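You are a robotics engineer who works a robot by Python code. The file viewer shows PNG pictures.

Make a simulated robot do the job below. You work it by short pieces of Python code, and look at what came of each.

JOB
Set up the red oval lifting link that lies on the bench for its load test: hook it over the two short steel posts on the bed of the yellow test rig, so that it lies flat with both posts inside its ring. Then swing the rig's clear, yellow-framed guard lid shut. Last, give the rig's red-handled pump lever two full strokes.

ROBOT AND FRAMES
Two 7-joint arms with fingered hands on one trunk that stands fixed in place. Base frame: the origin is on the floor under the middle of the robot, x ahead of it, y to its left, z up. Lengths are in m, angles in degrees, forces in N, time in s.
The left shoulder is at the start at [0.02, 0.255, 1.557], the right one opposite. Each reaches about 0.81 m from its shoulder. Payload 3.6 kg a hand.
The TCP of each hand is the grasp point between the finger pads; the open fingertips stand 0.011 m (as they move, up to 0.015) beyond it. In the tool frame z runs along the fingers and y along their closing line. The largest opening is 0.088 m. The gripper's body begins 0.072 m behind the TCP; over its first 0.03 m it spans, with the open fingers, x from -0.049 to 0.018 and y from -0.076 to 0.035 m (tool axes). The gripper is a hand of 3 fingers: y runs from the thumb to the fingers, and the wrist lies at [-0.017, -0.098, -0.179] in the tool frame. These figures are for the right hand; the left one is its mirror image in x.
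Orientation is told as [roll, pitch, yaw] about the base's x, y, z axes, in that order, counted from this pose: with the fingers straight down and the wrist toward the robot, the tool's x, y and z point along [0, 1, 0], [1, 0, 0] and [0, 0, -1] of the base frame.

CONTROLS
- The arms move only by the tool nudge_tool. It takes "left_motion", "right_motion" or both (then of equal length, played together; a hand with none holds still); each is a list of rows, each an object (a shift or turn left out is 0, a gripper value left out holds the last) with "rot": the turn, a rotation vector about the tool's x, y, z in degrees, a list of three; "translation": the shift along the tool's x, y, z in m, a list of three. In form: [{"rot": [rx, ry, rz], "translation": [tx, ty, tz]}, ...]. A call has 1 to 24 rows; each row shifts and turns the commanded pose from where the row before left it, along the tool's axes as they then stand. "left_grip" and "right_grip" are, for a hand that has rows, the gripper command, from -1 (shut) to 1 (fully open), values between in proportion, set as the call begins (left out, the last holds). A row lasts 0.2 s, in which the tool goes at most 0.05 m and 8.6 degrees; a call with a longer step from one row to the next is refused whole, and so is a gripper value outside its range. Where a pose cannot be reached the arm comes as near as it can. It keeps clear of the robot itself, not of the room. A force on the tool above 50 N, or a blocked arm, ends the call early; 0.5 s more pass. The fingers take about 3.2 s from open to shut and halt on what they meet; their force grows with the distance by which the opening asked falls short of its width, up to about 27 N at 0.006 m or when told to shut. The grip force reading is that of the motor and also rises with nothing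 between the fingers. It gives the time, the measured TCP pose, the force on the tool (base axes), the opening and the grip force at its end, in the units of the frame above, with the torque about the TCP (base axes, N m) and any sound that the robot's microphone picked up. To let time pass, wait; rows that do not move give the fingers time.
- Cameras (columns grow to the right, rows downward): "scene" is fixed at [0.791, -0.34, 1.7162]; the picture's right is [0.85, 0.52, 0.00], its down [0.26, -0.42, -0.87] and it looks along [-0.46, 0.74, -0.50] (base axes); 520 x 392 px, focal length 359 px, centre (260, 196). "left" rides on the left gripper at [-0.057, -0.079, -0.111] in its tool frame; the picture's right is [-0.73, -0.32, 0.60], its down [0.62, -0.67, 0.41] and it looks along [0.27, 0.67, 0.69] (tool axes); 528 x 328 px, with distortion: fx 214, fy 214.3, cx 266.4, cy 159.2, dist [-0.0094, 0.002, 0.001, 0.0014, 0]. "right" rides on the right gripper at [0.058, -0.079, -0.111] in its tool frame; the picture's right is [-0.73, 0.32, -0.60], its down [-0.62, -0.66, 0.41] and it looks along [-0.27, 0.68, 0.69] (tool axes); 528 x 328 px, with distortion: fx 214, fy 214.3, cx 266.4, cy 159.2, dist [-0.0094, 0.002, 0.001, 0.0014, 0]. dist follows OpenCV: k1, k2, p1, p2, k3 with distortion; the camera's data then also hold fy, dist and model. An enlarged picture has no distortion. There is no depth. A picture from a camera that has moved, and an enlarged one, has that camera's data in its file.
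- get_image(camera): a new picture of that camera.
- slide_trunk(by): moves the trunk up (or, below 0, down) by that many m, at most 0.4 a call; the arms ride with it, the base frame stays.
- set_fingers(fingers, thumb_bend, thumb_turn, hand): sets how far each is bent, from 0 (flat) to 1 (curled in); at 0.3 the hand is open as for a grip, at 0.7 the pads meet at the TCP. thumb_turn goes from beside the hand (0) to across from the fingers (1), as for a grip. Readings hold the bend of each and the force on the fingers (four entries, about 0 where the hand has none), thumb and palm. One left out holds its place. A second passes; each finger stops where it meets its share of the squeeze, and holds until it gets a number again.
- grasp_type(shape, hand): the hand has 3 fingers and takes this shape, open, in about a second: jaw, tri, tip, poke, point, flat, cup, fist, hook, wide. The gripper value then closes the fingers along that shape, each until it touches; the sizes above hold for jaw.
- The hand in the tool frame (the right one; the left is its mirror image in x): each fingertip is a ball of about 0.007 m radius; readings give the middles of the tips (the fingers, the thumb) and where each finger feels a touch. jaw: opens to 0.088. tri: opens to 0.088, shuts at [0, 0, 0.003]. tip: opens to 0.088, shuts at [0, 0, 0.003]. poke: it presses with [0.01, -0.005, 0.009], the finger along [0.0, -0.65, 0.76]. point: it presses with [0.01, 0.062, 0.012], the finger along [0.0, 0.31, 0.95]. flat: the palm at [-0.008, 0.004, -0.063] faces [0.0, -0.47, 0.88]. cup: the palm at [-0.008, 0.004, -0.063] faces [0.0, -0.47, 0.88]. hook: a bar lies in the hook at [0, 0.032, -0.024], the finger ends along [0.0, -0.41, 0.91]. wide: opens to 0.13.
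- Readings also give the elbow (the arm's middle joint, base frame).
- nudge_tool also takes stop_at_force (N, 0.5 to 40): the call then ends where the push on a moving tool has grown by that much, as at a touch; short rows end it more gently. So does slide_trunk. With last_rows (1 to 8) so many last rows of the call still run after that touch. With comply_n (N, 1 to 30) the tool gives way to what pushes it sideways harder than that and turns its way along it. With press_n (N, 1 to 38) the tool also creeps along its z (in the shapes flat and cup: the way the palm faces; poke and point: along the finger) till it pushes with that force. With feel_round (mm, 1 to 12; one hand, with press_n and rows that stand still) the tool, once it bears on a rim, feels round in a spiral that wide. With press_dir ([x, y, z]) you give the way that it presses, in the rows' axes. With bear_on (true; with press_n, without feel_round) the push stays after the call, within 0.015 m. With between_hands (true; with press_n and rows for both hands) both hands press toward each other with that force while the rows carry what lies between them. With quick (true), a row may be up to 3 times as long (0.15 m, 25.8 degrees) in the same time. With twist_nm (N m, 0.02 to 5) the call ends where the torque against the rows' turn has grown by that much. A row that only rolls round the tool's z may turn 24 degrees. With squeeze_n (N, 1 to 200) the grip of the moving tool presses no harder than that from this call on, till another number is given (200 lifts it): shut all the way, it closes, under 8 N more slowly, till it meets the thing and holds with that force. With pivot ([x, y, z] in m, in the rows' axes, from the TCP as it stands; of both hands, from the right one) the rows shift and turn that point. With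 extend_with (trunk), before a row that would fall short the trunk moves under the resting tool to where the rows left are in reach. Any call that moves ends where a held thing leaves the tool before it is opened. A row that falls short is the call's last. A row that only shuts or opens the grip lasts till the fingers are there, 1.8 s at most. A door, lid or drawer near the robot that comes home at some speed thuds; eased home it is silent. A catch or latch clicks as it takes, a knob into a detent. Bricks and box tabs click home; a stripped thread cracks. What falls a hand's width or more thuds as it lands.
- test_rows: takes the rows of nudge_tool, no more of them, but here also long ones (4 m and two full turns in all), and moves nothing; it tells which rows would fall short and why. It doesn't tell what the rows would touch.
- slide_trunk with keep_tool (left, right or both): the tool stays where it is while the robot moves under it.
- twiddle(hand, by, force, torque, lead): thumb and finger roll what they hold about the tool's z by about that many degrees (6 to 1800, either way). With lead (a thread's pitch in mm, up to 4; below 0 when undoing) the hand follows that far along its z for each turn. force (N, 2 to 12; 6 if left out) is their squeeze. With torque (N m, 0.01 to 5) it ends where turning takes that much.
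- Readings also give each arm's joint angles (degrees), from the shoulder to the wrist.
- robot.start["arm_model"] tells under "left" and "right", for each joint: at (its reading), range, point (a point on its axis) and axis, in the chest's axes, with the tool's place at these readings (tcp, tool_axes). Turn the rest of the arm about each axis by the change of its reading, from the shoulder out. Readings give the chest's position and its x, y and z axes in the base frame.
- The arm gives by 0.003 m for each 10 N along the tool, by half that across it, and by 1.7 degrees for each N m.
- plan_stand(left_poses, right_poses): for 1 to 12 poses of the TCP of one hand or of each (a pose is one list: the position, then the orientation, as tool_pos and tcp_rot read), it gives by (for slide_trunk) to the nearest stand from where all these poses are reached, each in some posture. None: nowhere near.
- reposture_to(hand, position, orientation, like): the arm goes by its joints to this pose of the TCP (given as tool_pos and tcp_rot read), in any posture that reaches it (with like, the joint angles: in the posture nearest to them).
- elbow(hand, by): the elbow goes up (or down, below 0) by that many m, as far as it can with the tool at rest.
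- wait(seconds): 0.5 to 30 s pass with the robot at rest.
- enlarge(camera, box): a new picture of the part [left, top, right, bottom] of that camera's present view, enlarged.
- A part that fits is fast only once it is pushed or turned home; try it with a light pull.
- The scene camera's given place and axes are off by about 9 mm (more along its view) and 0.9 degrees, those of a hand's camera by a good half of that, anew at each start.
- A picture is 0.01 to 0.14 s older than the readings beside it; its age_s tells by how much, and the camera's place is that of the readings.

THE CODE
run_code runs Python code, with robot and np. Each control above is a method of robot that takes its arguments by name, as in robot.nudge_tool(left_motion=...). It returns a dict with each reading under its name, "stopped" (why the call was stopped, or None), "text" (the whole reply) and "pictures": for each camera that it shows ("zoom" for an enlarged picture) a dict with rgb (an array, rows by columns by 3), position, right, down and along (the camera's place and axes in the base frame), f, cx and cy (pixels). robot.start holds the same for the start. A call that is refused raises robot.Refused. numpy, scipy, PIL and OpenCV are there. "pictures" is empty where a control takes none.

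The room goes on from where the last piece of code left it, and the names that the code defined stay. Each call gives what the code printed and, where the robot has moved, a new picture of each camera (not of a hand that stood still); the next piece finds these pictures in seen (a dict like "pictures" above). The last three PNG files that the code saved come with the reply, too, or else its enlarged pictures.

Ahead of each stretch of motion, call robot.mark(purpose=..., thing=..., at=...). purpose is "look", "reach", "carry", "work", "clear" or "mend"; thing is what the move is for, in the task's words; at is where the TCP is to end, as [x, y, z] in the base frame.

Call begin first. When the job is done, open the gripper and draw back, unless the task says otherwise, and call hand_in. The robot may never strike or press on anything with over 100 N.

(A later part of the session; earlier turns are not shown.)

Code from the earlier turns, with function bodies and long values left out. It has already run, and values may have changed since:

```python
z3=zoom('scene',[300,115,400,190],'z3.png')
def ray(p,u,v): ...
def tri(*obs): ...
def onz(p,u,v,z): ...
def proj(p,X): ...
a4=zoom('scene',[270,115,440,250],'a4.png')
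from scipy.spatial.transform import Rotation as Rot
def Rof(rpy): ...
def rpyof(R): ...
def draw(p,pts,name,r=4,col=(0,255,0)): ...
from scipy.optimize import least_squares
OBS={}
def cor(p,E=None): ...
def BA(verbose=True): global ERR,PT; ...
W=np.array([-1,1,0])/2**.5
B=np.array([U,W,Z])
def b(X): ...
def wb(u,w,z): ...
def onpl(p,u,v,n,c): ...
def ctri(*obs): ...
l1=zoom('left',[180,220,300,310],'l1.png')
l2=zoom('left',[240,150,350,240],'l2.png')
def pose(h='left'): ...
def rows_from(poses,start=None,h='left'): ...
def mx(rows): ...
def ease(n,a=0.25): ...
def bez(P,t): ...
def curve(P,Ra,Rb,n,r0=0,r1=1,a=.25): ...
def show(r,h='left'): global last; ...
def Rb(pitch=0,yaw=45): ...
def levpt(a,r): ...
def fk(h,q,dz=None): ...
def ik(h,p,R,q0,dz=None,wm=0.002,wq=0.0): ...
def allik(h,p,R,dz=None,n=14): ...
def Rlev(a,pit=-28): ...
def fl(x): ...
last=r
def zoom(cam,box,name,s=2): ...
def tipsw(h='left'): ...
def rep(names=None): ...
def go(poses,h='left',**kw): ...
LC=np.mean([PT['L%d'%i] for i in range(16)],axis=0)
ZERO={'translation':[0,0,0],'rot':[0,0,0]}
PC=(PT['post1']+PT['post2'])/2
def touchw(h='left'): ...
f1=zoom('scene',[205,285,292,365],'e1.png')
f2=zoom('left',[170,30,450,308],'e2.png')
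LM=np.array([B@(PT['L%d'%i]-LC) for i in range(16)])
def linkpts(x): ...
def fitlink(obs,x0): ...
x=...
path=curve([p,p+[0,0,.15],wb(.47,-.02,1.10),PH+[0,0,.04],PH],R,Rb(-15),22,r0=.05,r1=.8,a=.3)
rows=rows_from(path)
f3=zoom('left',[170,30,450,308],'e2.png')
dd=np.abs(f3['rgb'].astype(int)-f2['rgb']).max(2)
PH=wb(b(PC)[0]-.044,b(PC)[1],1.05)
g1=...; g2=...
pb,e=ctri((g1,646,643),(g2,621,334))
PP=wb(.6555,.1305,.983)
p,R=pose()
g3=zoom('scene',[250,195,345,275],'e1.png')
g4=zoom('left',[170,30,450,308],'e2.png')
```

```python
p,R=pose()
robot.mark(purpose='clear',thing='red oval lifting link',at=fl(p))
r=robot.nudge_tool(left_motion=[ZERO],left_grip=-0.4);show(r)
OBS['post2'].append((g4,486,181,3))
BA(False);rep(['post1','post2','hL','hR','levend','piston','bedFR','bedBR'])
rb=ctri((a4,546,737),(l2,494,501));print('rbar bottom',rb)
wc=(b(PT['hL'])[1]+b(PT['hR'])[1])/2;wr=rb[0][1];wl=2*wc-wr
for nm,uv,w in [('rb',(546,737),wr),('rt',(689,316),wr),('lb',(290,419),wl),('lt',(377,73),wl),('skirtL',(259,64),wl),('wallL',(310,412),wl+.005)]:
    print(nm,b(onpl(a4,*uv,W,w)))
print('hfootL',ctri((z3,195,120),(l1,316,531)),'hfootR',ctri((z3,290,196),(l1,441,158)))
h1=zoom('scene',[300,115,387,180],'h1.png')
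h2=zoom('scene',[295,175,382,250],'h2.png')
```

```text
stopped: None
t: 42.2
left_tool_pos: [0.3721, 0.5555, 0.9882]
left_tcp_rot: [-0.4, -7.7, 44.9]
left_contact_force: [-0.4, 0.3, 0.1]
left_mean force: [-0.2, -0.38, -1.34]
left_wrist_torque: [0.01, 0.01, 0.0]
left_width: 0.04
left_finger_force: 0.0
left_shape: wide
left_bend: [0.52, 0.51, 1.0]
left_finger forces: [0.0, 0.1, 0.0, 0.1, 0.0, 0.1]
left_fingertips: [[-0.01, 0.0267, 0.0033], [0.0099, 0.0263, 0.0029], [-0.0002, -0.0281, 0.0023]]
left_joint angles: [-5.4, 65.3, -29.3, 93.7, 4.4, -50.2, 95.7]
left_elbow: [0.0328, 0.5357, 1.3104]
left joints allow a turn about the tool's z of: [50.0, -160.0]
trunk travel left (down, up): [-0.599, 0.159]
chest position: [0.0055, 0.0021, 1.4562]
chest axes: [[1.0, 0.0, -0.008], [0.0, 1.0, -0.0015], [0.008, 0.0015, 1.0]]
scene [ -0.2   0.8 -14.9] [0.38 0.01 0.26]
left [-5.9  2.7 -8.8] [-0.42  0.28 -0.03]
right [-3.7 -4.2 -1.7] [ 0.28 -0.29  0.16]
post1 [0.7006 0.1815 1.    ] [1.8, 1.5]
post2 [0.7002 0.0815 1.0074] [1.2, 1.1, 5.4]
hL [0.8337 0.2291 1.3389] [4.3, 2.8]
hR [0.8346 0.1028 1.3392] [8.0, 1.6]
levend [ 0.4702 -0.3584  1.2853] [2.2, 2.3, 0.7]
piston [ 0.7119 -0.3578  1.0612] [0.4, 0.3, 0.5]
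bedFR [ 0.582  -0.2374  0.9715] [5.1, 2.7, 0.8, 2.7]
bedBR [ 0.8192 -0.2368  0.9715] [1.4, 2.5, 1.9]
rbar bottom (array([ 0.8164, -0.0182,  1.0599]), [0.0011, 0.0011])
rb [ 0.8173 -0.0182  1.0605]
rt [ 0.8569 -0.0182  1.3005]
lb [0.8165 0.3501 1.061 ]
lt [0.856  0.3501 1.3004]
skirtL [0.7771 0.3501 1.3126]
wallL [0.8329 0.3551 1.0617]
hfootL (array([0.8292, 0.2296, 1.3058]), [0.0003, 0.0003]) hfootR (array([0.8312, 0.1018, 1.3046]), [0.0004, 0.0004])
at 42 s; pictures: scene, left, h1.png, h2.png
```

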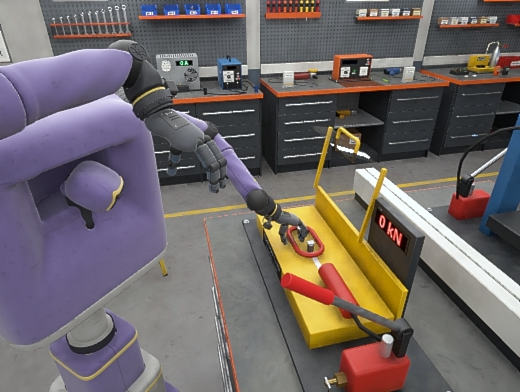

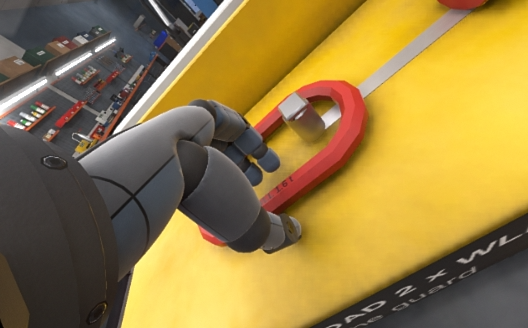

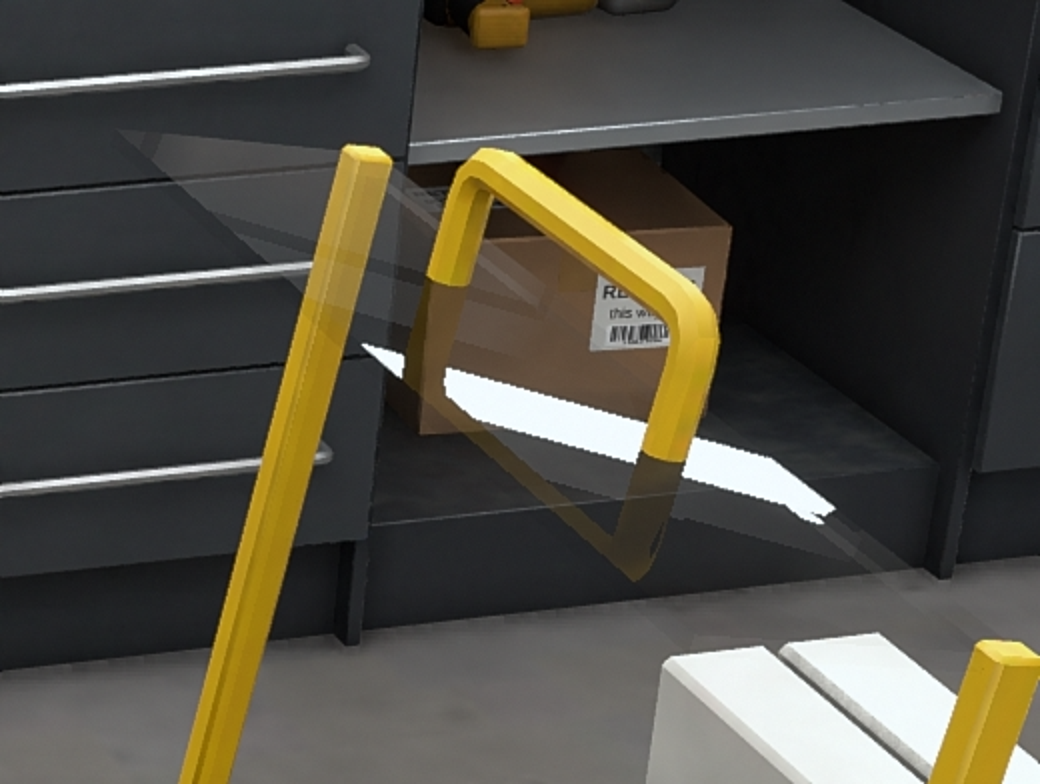

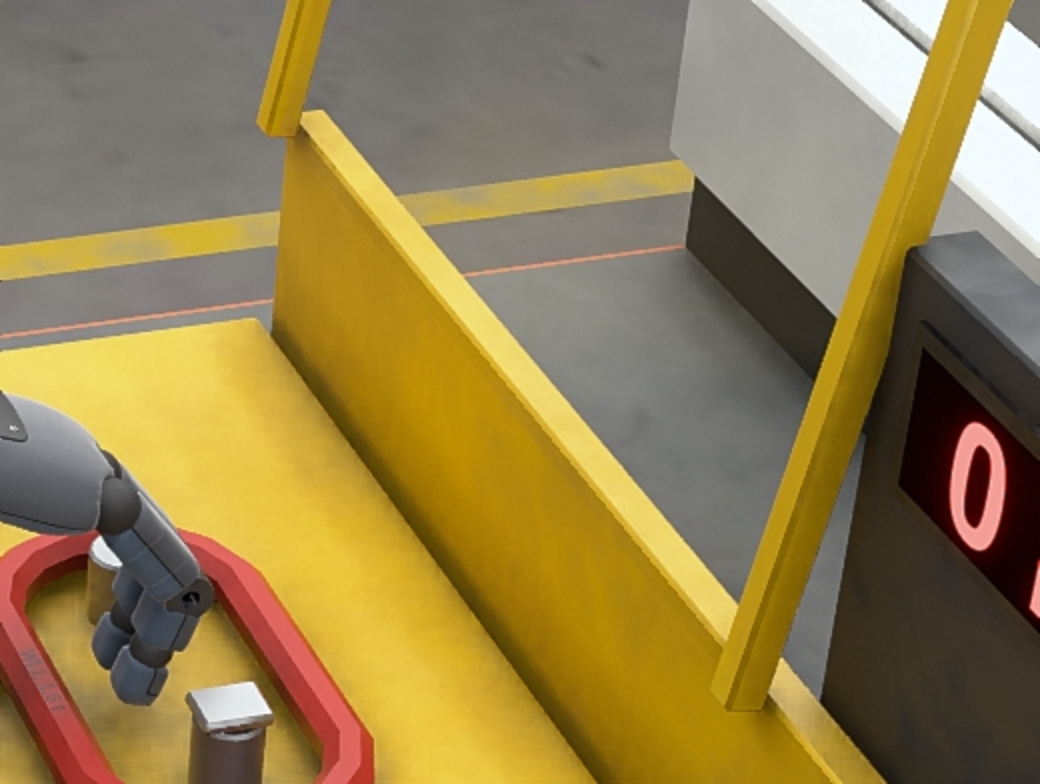

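```python
HG=np.array([.822,1.060]);HB=np.array([.835,1.342]);WH=.166
def barpt(th):
    d=HB-HG;c,sn=np.cos(np.radians(th)),np.sin(np.radians(th))
    return wb(HG[0]+c*d[0]-sn*d[1],WH,HG[1]+sn*d[0]+c*d[1])
def lidpose(th,p0=-5,p1=-55,dep=.012):
    R=Rb(p0+(p1-p0)*th/99.4);return barpt(th)+R[:,2]*dep,R
p,R=pose()
q,Q=lidpose(0)
PRE=q-Q[:,2]*.045
pathA=curve([p,p+[0,0,.15],wb(.67,.15,1.36),wb(.76,WH,1.43),PRE],R,Q,18,a=.25)
print([b(x) for x,_ in pathA]);print(mx(rows_from(pathA)))
print(robot.test_rows(left_motion=rows_from(pathA))['text'])
for p1 in (-55,-65):
    tp=pathA[2::3]+[lidpose(t,p1=p1) for t in np.linspace(0,101,14)]
    print(robot.test_rows(left_motion=rows_from(tp))['text'])
    qq=np.array(last['left_joint angles'])
    for P_,R_ in tp:
        qq,e=ik('left',P_,R_,qq,wq=.004);print(b(P_),qq.round(0),round(e,4),b(fk('left',qq)[2][3]))
```

```text
[array([0.6559, 0.1297, 0.9941]), array([0.656 , 0.1298, 1.011 ]), array([0.6565, 0.1304, 1.037 ]), array([0.6577, 0.1314, 1.0689]), array([0.6597, 0.1329, 1.1027]), array([0.6627, 0.1348, 1.1364]), array([0.6668, 0.137 , 1.17  ]), array([0.6721, 0.1395, 1.2035]), array([0.6789, 0.1423, 1.2366]), array([0.6876, 0.1454, 1.2692]), array([0.6988, 0.1488, 1.301 ]), array([0.7131, 0.1525, 1.3316]), array([0.7319, 0.1565, 1.3594]), array([0.7571, 0.1606, 1.3815]), array([0.7871, 0.164 , 1.3908]), array([0.8124, 0.1656, 1.3863]), array([0.8273, 0.166 , 1.3783]), array([0.8321, 0.166 , 1.3749])]
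(np.float64(0.0339), np.float64(0.19))
every row is in reach
left fingertips at the last pose, as now bent (base frame): [[0.5, 0.721, 1.371], [0.486, 0.735, 1.371], [0.454, 0.689, 1.368]]
every row is in reach
left fingertips at the last pose, as now bent (base frame): [[0.293, 0.515, 1.032], [0.279, 0.53, 1.032], [0.264, 0.5, 0.988]]
[0.6565 0.1304 1.037 ] [ -7.  73. -27. 101.  11. -54.  96.] 0.0 [0.4135 0.3636 1.3513]
[0.6627 0.1348 1.1364] [ -4.  94. -30. 113.  26. -53. 102.] 0.0 [0.435  0.3668 1.4634]
[0.6789 0.1423 1.2366] [  5. 110. -32. 116.  45. -49.  95.] 0.0 [0.4187 0.3636 1.551 ]
[0.7131 0.1525 1.3316] [ 12. 115. -25. 107.  68. -50.  73.] 0.0 [0.4013 0.3671 1.5788]
[0.7871 0.164  1.3908] [ -7. 115.  -3.  83.  84. -52.  50.] 0.0001 [0.4284 0.3341 1.5807]
[0.8321 0.166  1.3749] [-26. 116.   9.  68.  93. -47.  41.] 0.0001 [0.4551 0.299  1.5704]
[0.836 0.166 1.33 ] [-32. 114.  10.  68.  90. -42.  45.] 0.0 [0.4627 0.2974 1.5536]
[0.7986 0.166  1.3293] [-10. 109.  -5.  86.  71. -45.  60.] 0.0001 [0.4383 0.3394 1.5506]
[0.7616 0.166  1.3235] [  6. 112. -23. 100.  58. -44.  76.] 0.0001 [0.4156 0.3606 1.5636]
[0.7258 0.166  1.3126] [ 17. 113. -36. 112.  43. -46.  90.] 0.0 [0.3975 0.3771 1.5675]
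[0.6918 0.166  1.297 ] [ 24. 114. -47. 122.  29. -51. 103.] 0.0 [0.3854 0.3899 1.5636]
[0.6602 0.166  1.2769] [ 29. 114. -56. 130.  16. -58. 113.] 0.0 [0.3809 0.3977 1.5544]
[0.6317 0.166  1.2526] [ 30. 111. -65. 136.   3. -67. 121.] 0.0 [0.3853 0.3999 1.5394]
[0.6067 0.166  1.2247] [ 28. 107. -73. 138. -10. -76. 127.] 0.0 [0.3977 0.3966 1.5161]
[0.5858 0.166  1.1935] [ 25. 100. -79. 138. -21. -86. 132.] 0.0 [0.4128 0.389  1.4828]
[0.5693 0.166  1.1598] [ 20.  92. -82. 134. -31. -94. 134.] 0.0 [0.424  0.3787 1.4418]
[0.5576 0.166  1.1242] [  14.   84.  -82.  127.  -38. -100.  136.] 0.0 [0.4262 0.3684 1.3975]
[0.5508 0.166  1.0872] [   7.   76.  -78.  118.  -44. -103.  137.] 0.0 [0.4174 0.3604 1.3534]
[0.5492 0.166  1.0497] [   0.   67.  -72.  107.  -50. -103.  139.] 0.0 [0.398  0.3543 1.3109]
[0.5526 0.166  1.0122] [  -5.   58.  -65.   94.  -57. -100.  141.] 0.0 [0.3712 0.3453 1.2704]
every row is in reach
left fingertips at the last pose, as now bent (base frame): [[0.291, 0.513, 1.037], [0.277, 0.528, 1.037], [0.267, 0.504, 0.987]]
[0.6565 0.1304 1.037 ] [ -7.  73. -27. 101.  11. -54.  96.] 0.0 [0.4135 0.3636 1.3513]
[0.6627 0.1348 1.1364] [ -4.  94. -30. 113.  26. -53. 102.] 0.0 [0.435  0.3668 1.4634]
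[0.6789 0.1423 1.2366] [  5. 110. -32. 116.  45. -49.  95.] 0.0 [0.4187 0.3636 1.551 ]
[0.7131 0.1525 1.3316] [ 12. 115. -25. 107.  68. -50.  73.] 0.0 [0.4013 0.3671 1.5788]
[0.7871 0.164  1.3908] [ -7. 115.  -3.  83.  84. -52.  50.] 0.0001 [0.4284 0.3341 1.5807]
[0.8321 0.166  1.3749] [-26. 116.   9.  68.  93. -47.  41.] 0.0001 [0.4551 0.299  1.5704]
[0.836 0.166 1.33 ] [-32. 114.  10.  68.  90. -42.  45.] 0.0 [0.4627 0.2974 1.5536]
[0.7988 0.166  1.3293] [-10. 109.  -6.  86.  69. -45.  62.] 0.0001 [0.4375 0.3407 1.5502]
[0.762  0.166  1.3236] [  7. 112. -25. 101.  54. -44.  79.] 0.0001 [0.4145 0.3625 1.5624]
[0.7263 0.166  1.3128] [ 18. 113. -38. 113.  39. -47.  94.] 0.0 [0.3966 0.3793 1.5648]
[0.6924 0.166  1.2973] [ 25. 114. -49. 123.  24. -53. 106.] 0.0 [0.3855 0.3915 1.5599]
[0.661  0.166  1.2772] [ 29. 113. -59. 131.   9. -61. 117.] 0.0 [0.383  0.398  1.5495]
[0.6325 0.166  1.2531] [ 29. 110. -67. 136.  -5. -71. 124.] 0.0 [0.3901 0.3985 1.532 ]
[0.6077 0.166  1.2253] [ 27. 104. -75. 138. -17. -82. 130.] 0.0 [0.4042 0.3935 1.5044]
[0.5868 0.166  1.1944] [ 23.  97. -80. 136. -29. -92. 133.] 0.0 [0.4186 0.3845 1.4662]
[0.5704 0.166  1.1609] [  17.   88.  -82.  131.  -38. -101.  135.] 0.0 [0.4264 0.3737 1.4215]
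[0.5587 0.166  1.1254] [  10.   80.  -80.  123.  -45. -106.  136.] 0.0 [0.4227 0.3644 1.3746]
[0.5519 0.166  1.0887] [   2.   71.  -73.  112.  -53. -108.  137.] 0.0 [0.4058 0.3584 1.3284]
[0.5502 0.166  1.0513] [  -5.   61.  -65.   99.  -60. -106.  138.] 0.0 [0.3774 0.3524 1.284 ]
[0.5537 0.166  1.0141] [  -9.   51.  -58.   84.  -69. -102.  142.] 0.0 [0.344  0.3379 1.2419]
at 42 s; pictures: scene
```

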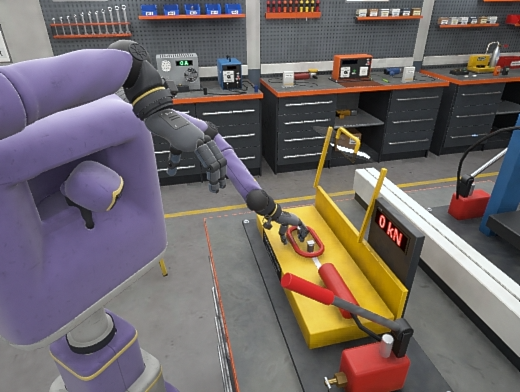

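```python
robot.mark(purpose='reach',thing='guard lid',at=fl(lidpose(0)[0]))
p,R=pose()
r=go(curve([p,p+[0,0,.15],wb(.66,.15,1.37),wb(.755,WH,1.435),PRE],R,Q,16,a=.25));print([b(t) for t in tipsw()])
i1=zoom('scene',[295,90,392,165],'e1.png');draw(cor(i1),tipsw()+[PT['hL'],PT['hR'],barpt(0)],'e1.png')
i2=zoom('left',[170,60,450,300],'e2.png');draw(cor(i2),tipsw()+[PT['hL'],PT['hR'],barpt(0)],'e2.png')
i3=zoom('scene',[265,207,352,272],'e3.png')
```

```text
16 (np.float64(0.0388), np.float64(0.21))
stopped: None
t: 45.9
left_tool_pos: [0.4734, 0.708, 1.3733]
left_tcp_rot: [-0.1, -4.4, 44.8]
left_contact_force: [1.1, 0.6, 0.3]
left_wrist_torque: [0.0, 0.03, 0.0]
left_width: 0.0402
left_finger_force: 0.1
left_shape: wide
left_bend: [0.52, 0.51, 1.0]
left_finger forces: [0.0, 0.1, 0.0, 0.0, 0.0, 0.0]
left_fingertips: [[-0.01, 0.0267, 0.0033], [0.0099, 0.0263, 0.0029], [-0.0002, -0.0281, 0.0023]]
left_joint angles: [-25.8, 122.8, -1.7, 66.8, 105.7, -40.2, 37.8]
left_elbow: [0.1235, 0.5163, 1.5928]
left joints allow a turn about the tool's z of: [50.0, -70.0]
trunk travel left (down, up): [-0.599, 0.159]
chest position: [0.0059, 0.0023, 1.4561]
chest axes: [[1.0, 0.0, -0.0083], [-0.0001, 1.0, -0.0017], [0.0083, 0.0017, 1.0]]
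bench [0.8354 0.1659 1.3733]
[array([0.8622, 0.1558, 1.3721]), array([0.8619, 0.1757, 1.3724]), array([0.8075, 0.1658, 1.3689])]
at 46 s; pictures: scene, left, e1.png, e2.png, e3.png
```

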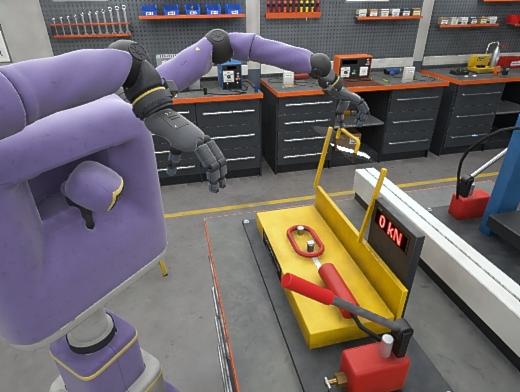

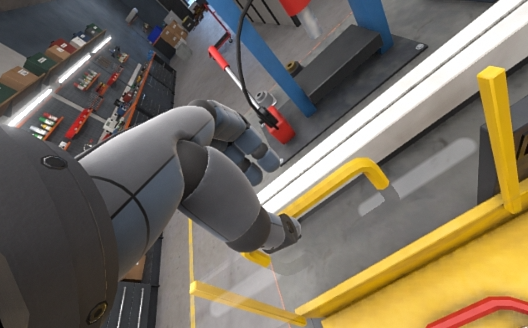

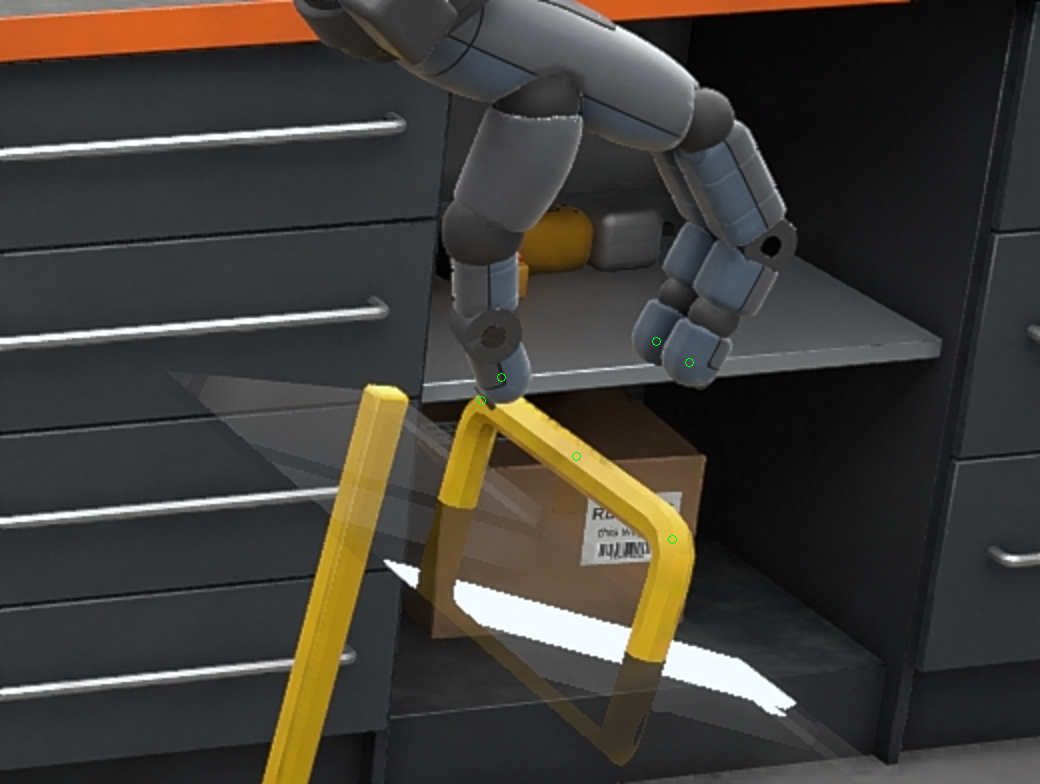

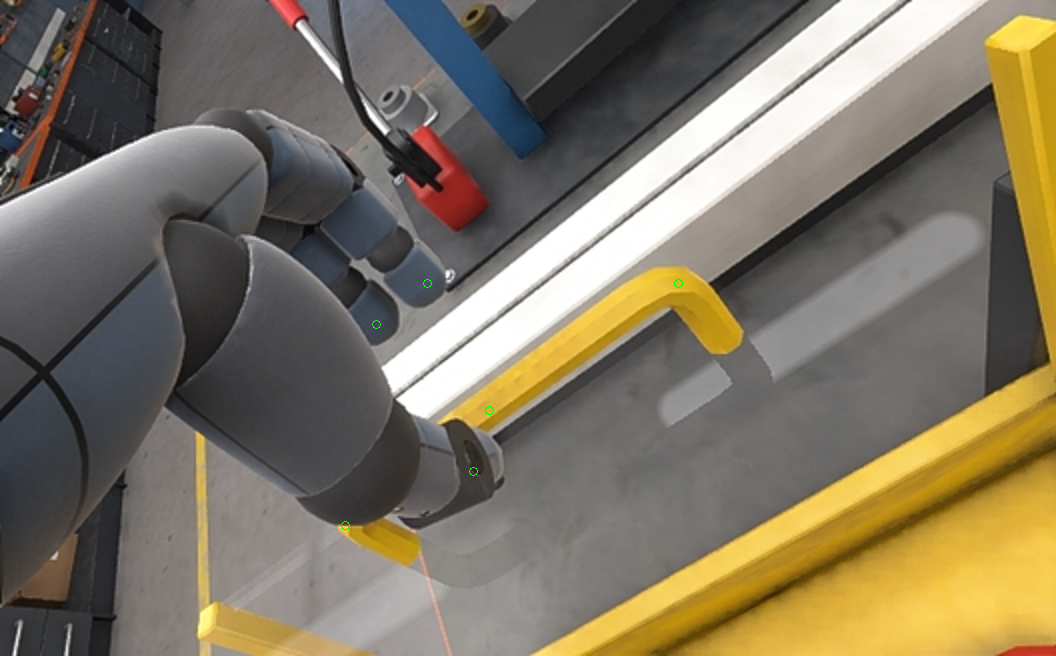

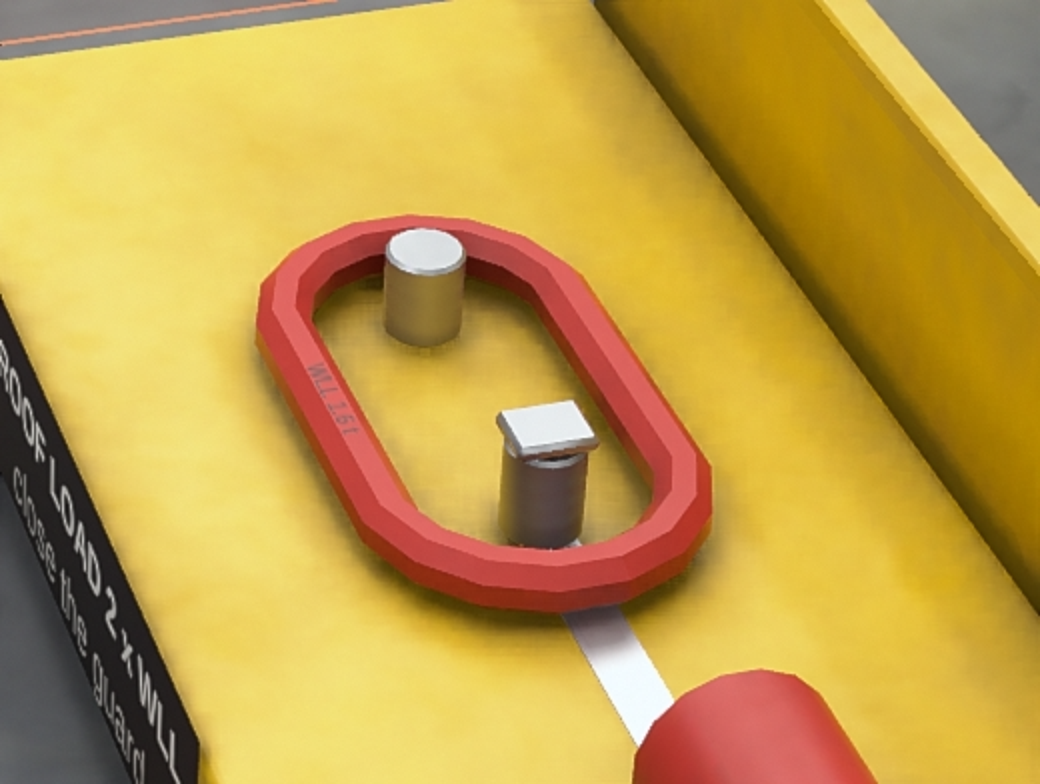

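```python
HB=np.array([.8365,1.342])
q,Q=lidpose(0);p,R=pose()
r=go(curve([p,q],R,Q,4,a=.4),left_grip=-0.55)
r=robot.nudge_tool(left_motion=[ZERO],left_grip=-1,squeeze_n=10);show(r);print([b(t) for t in tipsw()]);print(touchw())
i1=zoom('scene',[295,100,392,175],'e1.png');draw(cor(i1),tipsw()+[PT['hL'],PT['hR'],barpt(0)],'e1.png')
i2=zoom('left',[170,60,450,300],'e2.png');draw(cor(i2),tipsw()+[PT['hL'],PT['hR'],barpt(0)],'e2.png')
```

```text
4 (np.float64(0.0147), np.float64(0.22))
stopped: None
t: 47.8
left_tool_pos: [0.474, 0.7106, 1.3287]
left_tcp_rot: [-0.2, -4.8, 45.0]
left_contact_force: [0.6, -0.2, 0.4]
left_wrist_torque: [-0.01, -0.02, 0.02]
left_width: 0.0296
left_finger_force: 0.0
left_shape: wide
left_bend: [0.57, 0.56, 1.0]
left_finger forces: [0.0, 0.1, 0.0, 0.0, 0.0, 0.1]
left_fingertips: [[-0.0096, 0.0219, 0.0044], [0.0106, 0.0218, 0.003], [0.0, -0.0233, 0.0021]]
left_joint angles: [-30.3, 122.4, -4.3, 68.6, 103.9, -32.9, 42.7]
left_elbow: [0.1317, 0.5178, 1.5834]
left joints allow a turn about the tool's z of: [60.0, -70.0]
trunk travel left (down, up): [-0.599, 0.159]
chest position: [0.006, 0.0024, 1.4562]
chest axes: [[1.0, 0.0, -0.0084], [0.0, 1.0, -0.0017], [0.0084, 0.0017, 1.0]]
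bench [0.8376 0.1673 1.3287]
stopped: None
t: 49.7
left_tool_pos: [0.4747, 0.711, 1.3268]
left_tcp_rot: [-0.2, -4.7, 45.0]
left_contact_force: [-3.9, -2.3, -0.3]
left_mean force: [-0.47, -0.22, -0.12]
left_wrist_torque: [0.02, -0.06, 0.01]
left_width: 0.0008
left_finger_force: 10.0
left_shape: wide
left_bend: [0.72, 0.72, 1.0]
left_finger forces: [0.7, 0.5, 0.0, 0.0, 5.5, 0.0]
left_fingertips: [[-0.0096, 0.004, 0.0021], [0.0103, 0.0039, 0.0013], [-0.0004, -0.0078, 0.0016]]
left_touch: [[-0.0076, 0.0021, -0.0031], [0.0081, 0.002, -0.0051], [-0.0013, -0.0058, -0.0083]]
left_joint angles: [-30.3, 122.4, -4.4, 68.8, 103.8, -32.8, 42.8]
left_elbow: [0.1317, 0.5178, 1.5834]
left joints allow a turn about the tool's z of: [60.0, -70.0]
trunk travel left (down, up): [-0.599, 0.159]
chest position: [0.0055, 0.002, 1.4562]
chest axes: [[1.0, 0.0, -0.008], [0.0, 1.0, -0.0014], [0.008, 0.0014, 1.0]]
[array([0.8426, 0.1575, 1.3251]), array([0.8424, 0.1774, 1.3258]), array([0.8308, 0.1667, 1.3246])]
[array([0.8403, 0.1595, 1.3301]), array([0.84  , 0.1752, 1.332 ]), array([0.832 , 0.1658, 1.3346])]
at 50 s; pictures: scene, left, e1.png, e2.png
```

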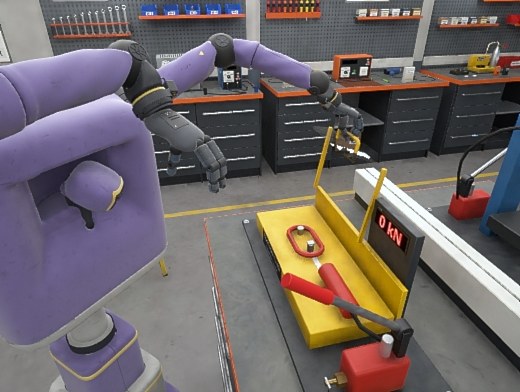

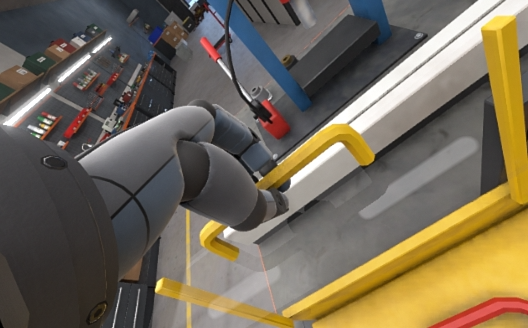

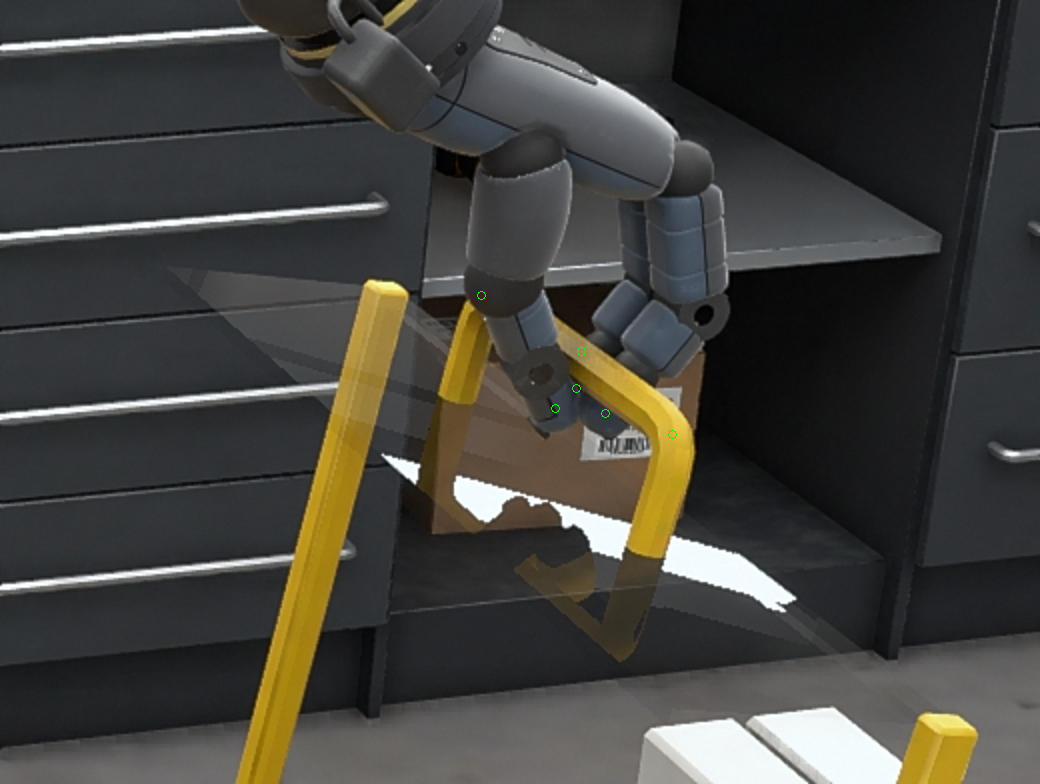

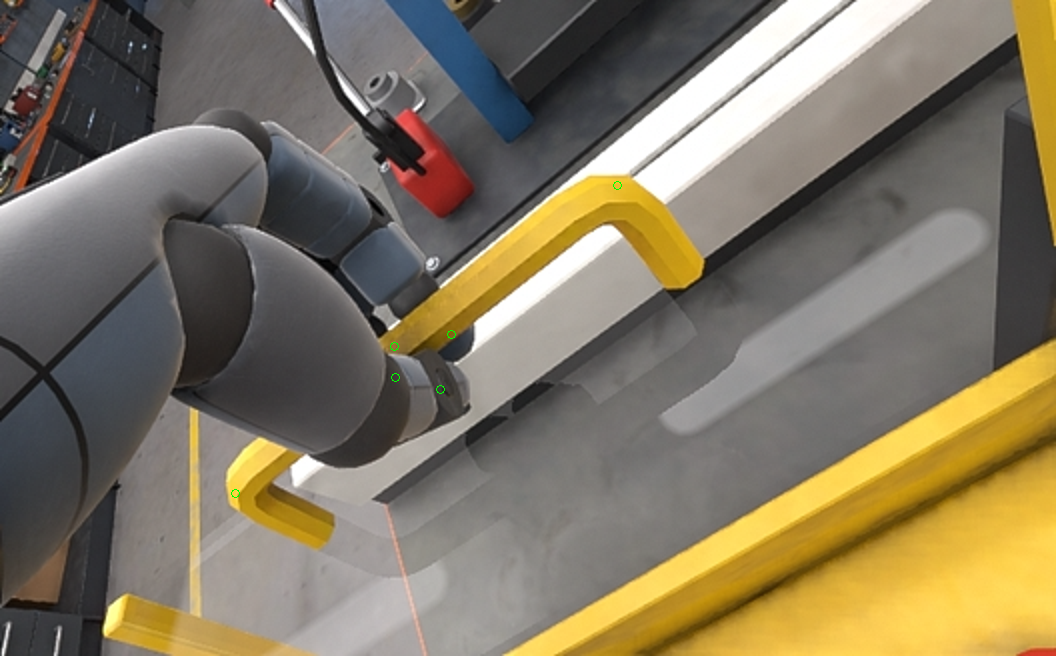

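```python
def lp(t): return lidpose(t,p0=-5,p1=-58,dep=.016)
robot.mark(purpose='work',thing='guard lid',at=fl(lp(99.4)[0]))
r=go([lp(t) for t in 88*ease(20,.25)]);print([b(t) for t in tipsw()]);print(touchw())
i1=zoom('scene',[230,150,400,280],'e1.png');draw(cor(i1),tipsw()+[barpt(88)+W*k for k in (-.06,0,.06)],'e1.png')
i2=zoom('left',[170,60,450,300],'e2.png');draw(cor(i2),tipsw()+[barpt(88)+W*k for k in (-.06,-.03,0,.06)],'e2.png')
```

```text
20 (np.float64(0.0257), np.float64(2.86))
stopped: None
t: 54.2
left_tool_pos: [0.2744, 0.5092, 1.0735]
left_tcp_rot: [0.4, -52.4, 44.6]
left_contact_force: [0.2, -0.4, -1.6]
left_wrist_torque: [0.04, -0.06, -0.02]
left_width: 0.0002
left_finger_force: 3.0
left_shape: wide
left_bend: [0.72, 0.72, 1.0]
left_finger forces: [0.0, 0.0, 0.1, 0.0, 2.3, 0.0]
left_fingertips: [[-0.0096, 0.004, 0.0021], [0.0103, 0.0039, 0.0013], [-0.0004, -0.0053, 0.0013]]
left_touch: [-, -, [-0.0015, -0.0046, -0.0164]]
left_joint angles: [-0.4, 71.1, -71.0, 112.4, -50.1, -104.0, 136.8]
left_elbow: [0.0289, 0.5424, 1.3298]
left joints allow a turn about the tool's z of: [210.0, -160.0]
trunk travel left (down, up): [-0.599, 0.159]
chest position: [0.0052, 0.0019, 1.4558]
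chest axes: [[1.0, 0.0, -0.0079], [0.0, 1.0, -0.0014], [0.0079, 0.0014, 1.0]]
bench [0.5541 0.166  1.0735]
[array([0.5582, 0.1564, 1.0753]), array([0.5575, 0.1763, 1.0758]), array([0.5519, 0.1657, 1.0685])]
[None, None, array([0.5383, 0.1645, 1.0799])]
at 54 s; pictures: scene, left, e1.png, e2.png
```

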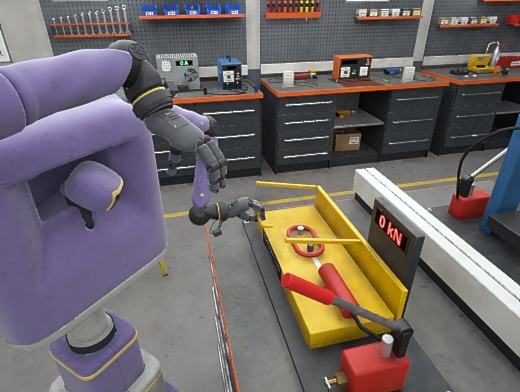

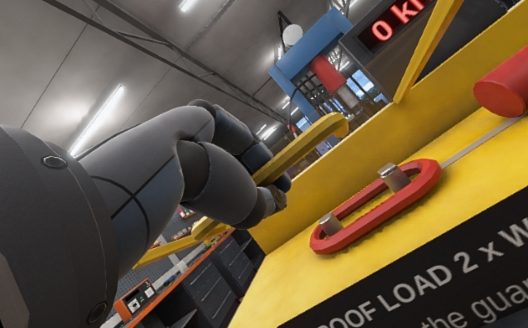

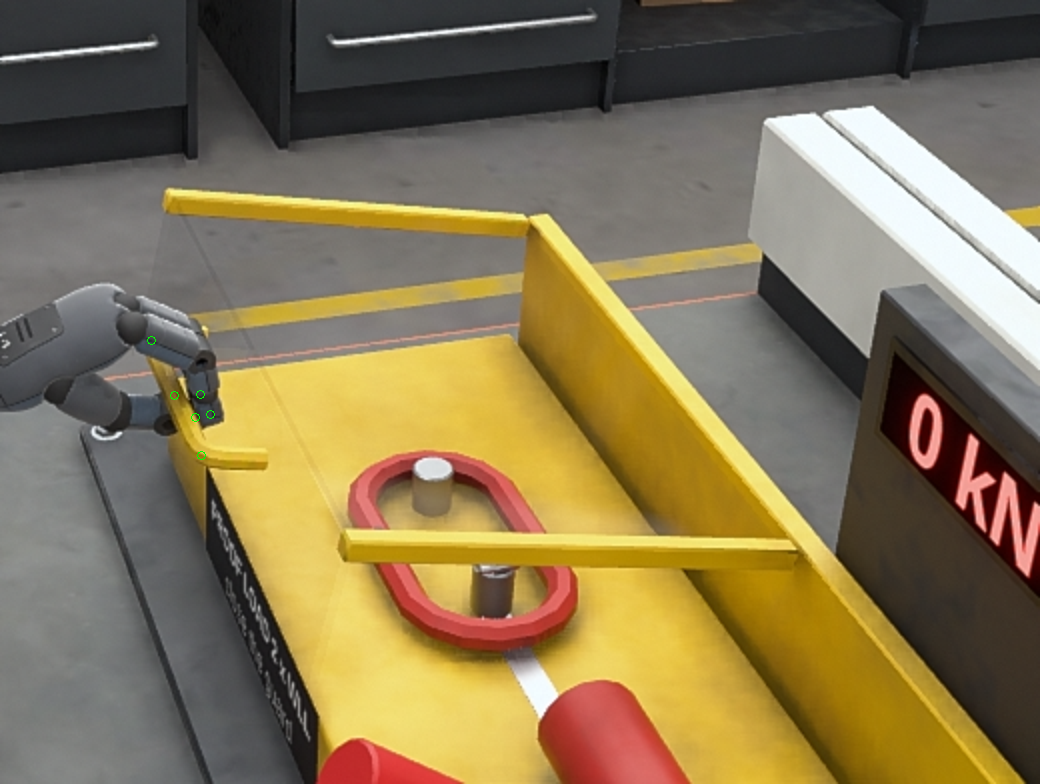

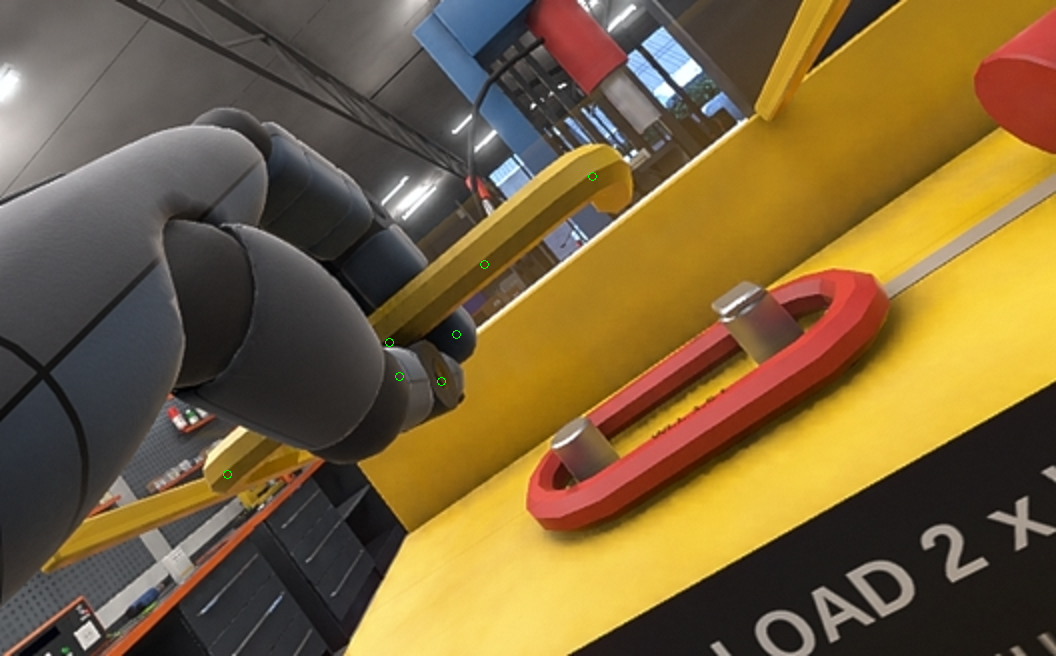

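```python
r=go([lp(t) for t in 88+15*ease(14,.15)],stop_at_force=5);print([b(t) for t in tipsw()]);print(touchw())
i1=zoom('scene',[230,150,400,280],'e1.png');draw(cor(i1),[wb(u,w,1.055) for u in (.579,.822) for w in (-.018,.35)],'e1.png')
i2=zoom('left',[170,30,528,328],'e2.png')
```

```text
14 (np.float64(0.0058), np.float64(0.64))
stopped: None
t: 58.3
left_tool_pos: [0.2775, 0.5126, 1.0028]
left_tcp_rot: [0.1, -59.4, 44.9]
left_contact_force: [-0.1, -0.4, -0.1]
left_wrist_torque: [-0.02, -0.01, 0.02]
left_width: 0.0002
left_finger_force: 3.4
left_shape: wide
left_bend: [0.72, 0.7, 1.0]
left_finger forces: [0.1, 0.2, 0.0, 0.1, 0.0, 0.1]
left_fingertips: [[-0.0095, 0.0041, 0.0034], [0.0102, 0.0041, 0.003], [-0.0006, -0.006, 0.0015]]
left_joint angles: [-0.1, 56.1, -71.5, 87.9, -57.5, -103.0, 144.0]
left_elbow: [0.0295, 0.4982, 1.2623]
left joints allow a turn about the tool's z of: [130.0, -130.0]
trunk travel left (down, up): [-0.599, 0.159]
chest position: [0.0052, 0.0018, 1.4558]
chest axes: [[1.0, 0.0, -0.0078], [0.0, 1.0, -0.0013], [0.0078, 0.0013, 1.0]]
heard: thud
bench [0.5587 0.1662 1.0028]
[array([0.5637, 0.1567, 1.0046]), array([0.5634, 0.1764, 1.0048]), array([0.5569, 0.1656, 0.9969])]
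[]
at 58 s; pictures: scene, left, e1.png, e2.png
```

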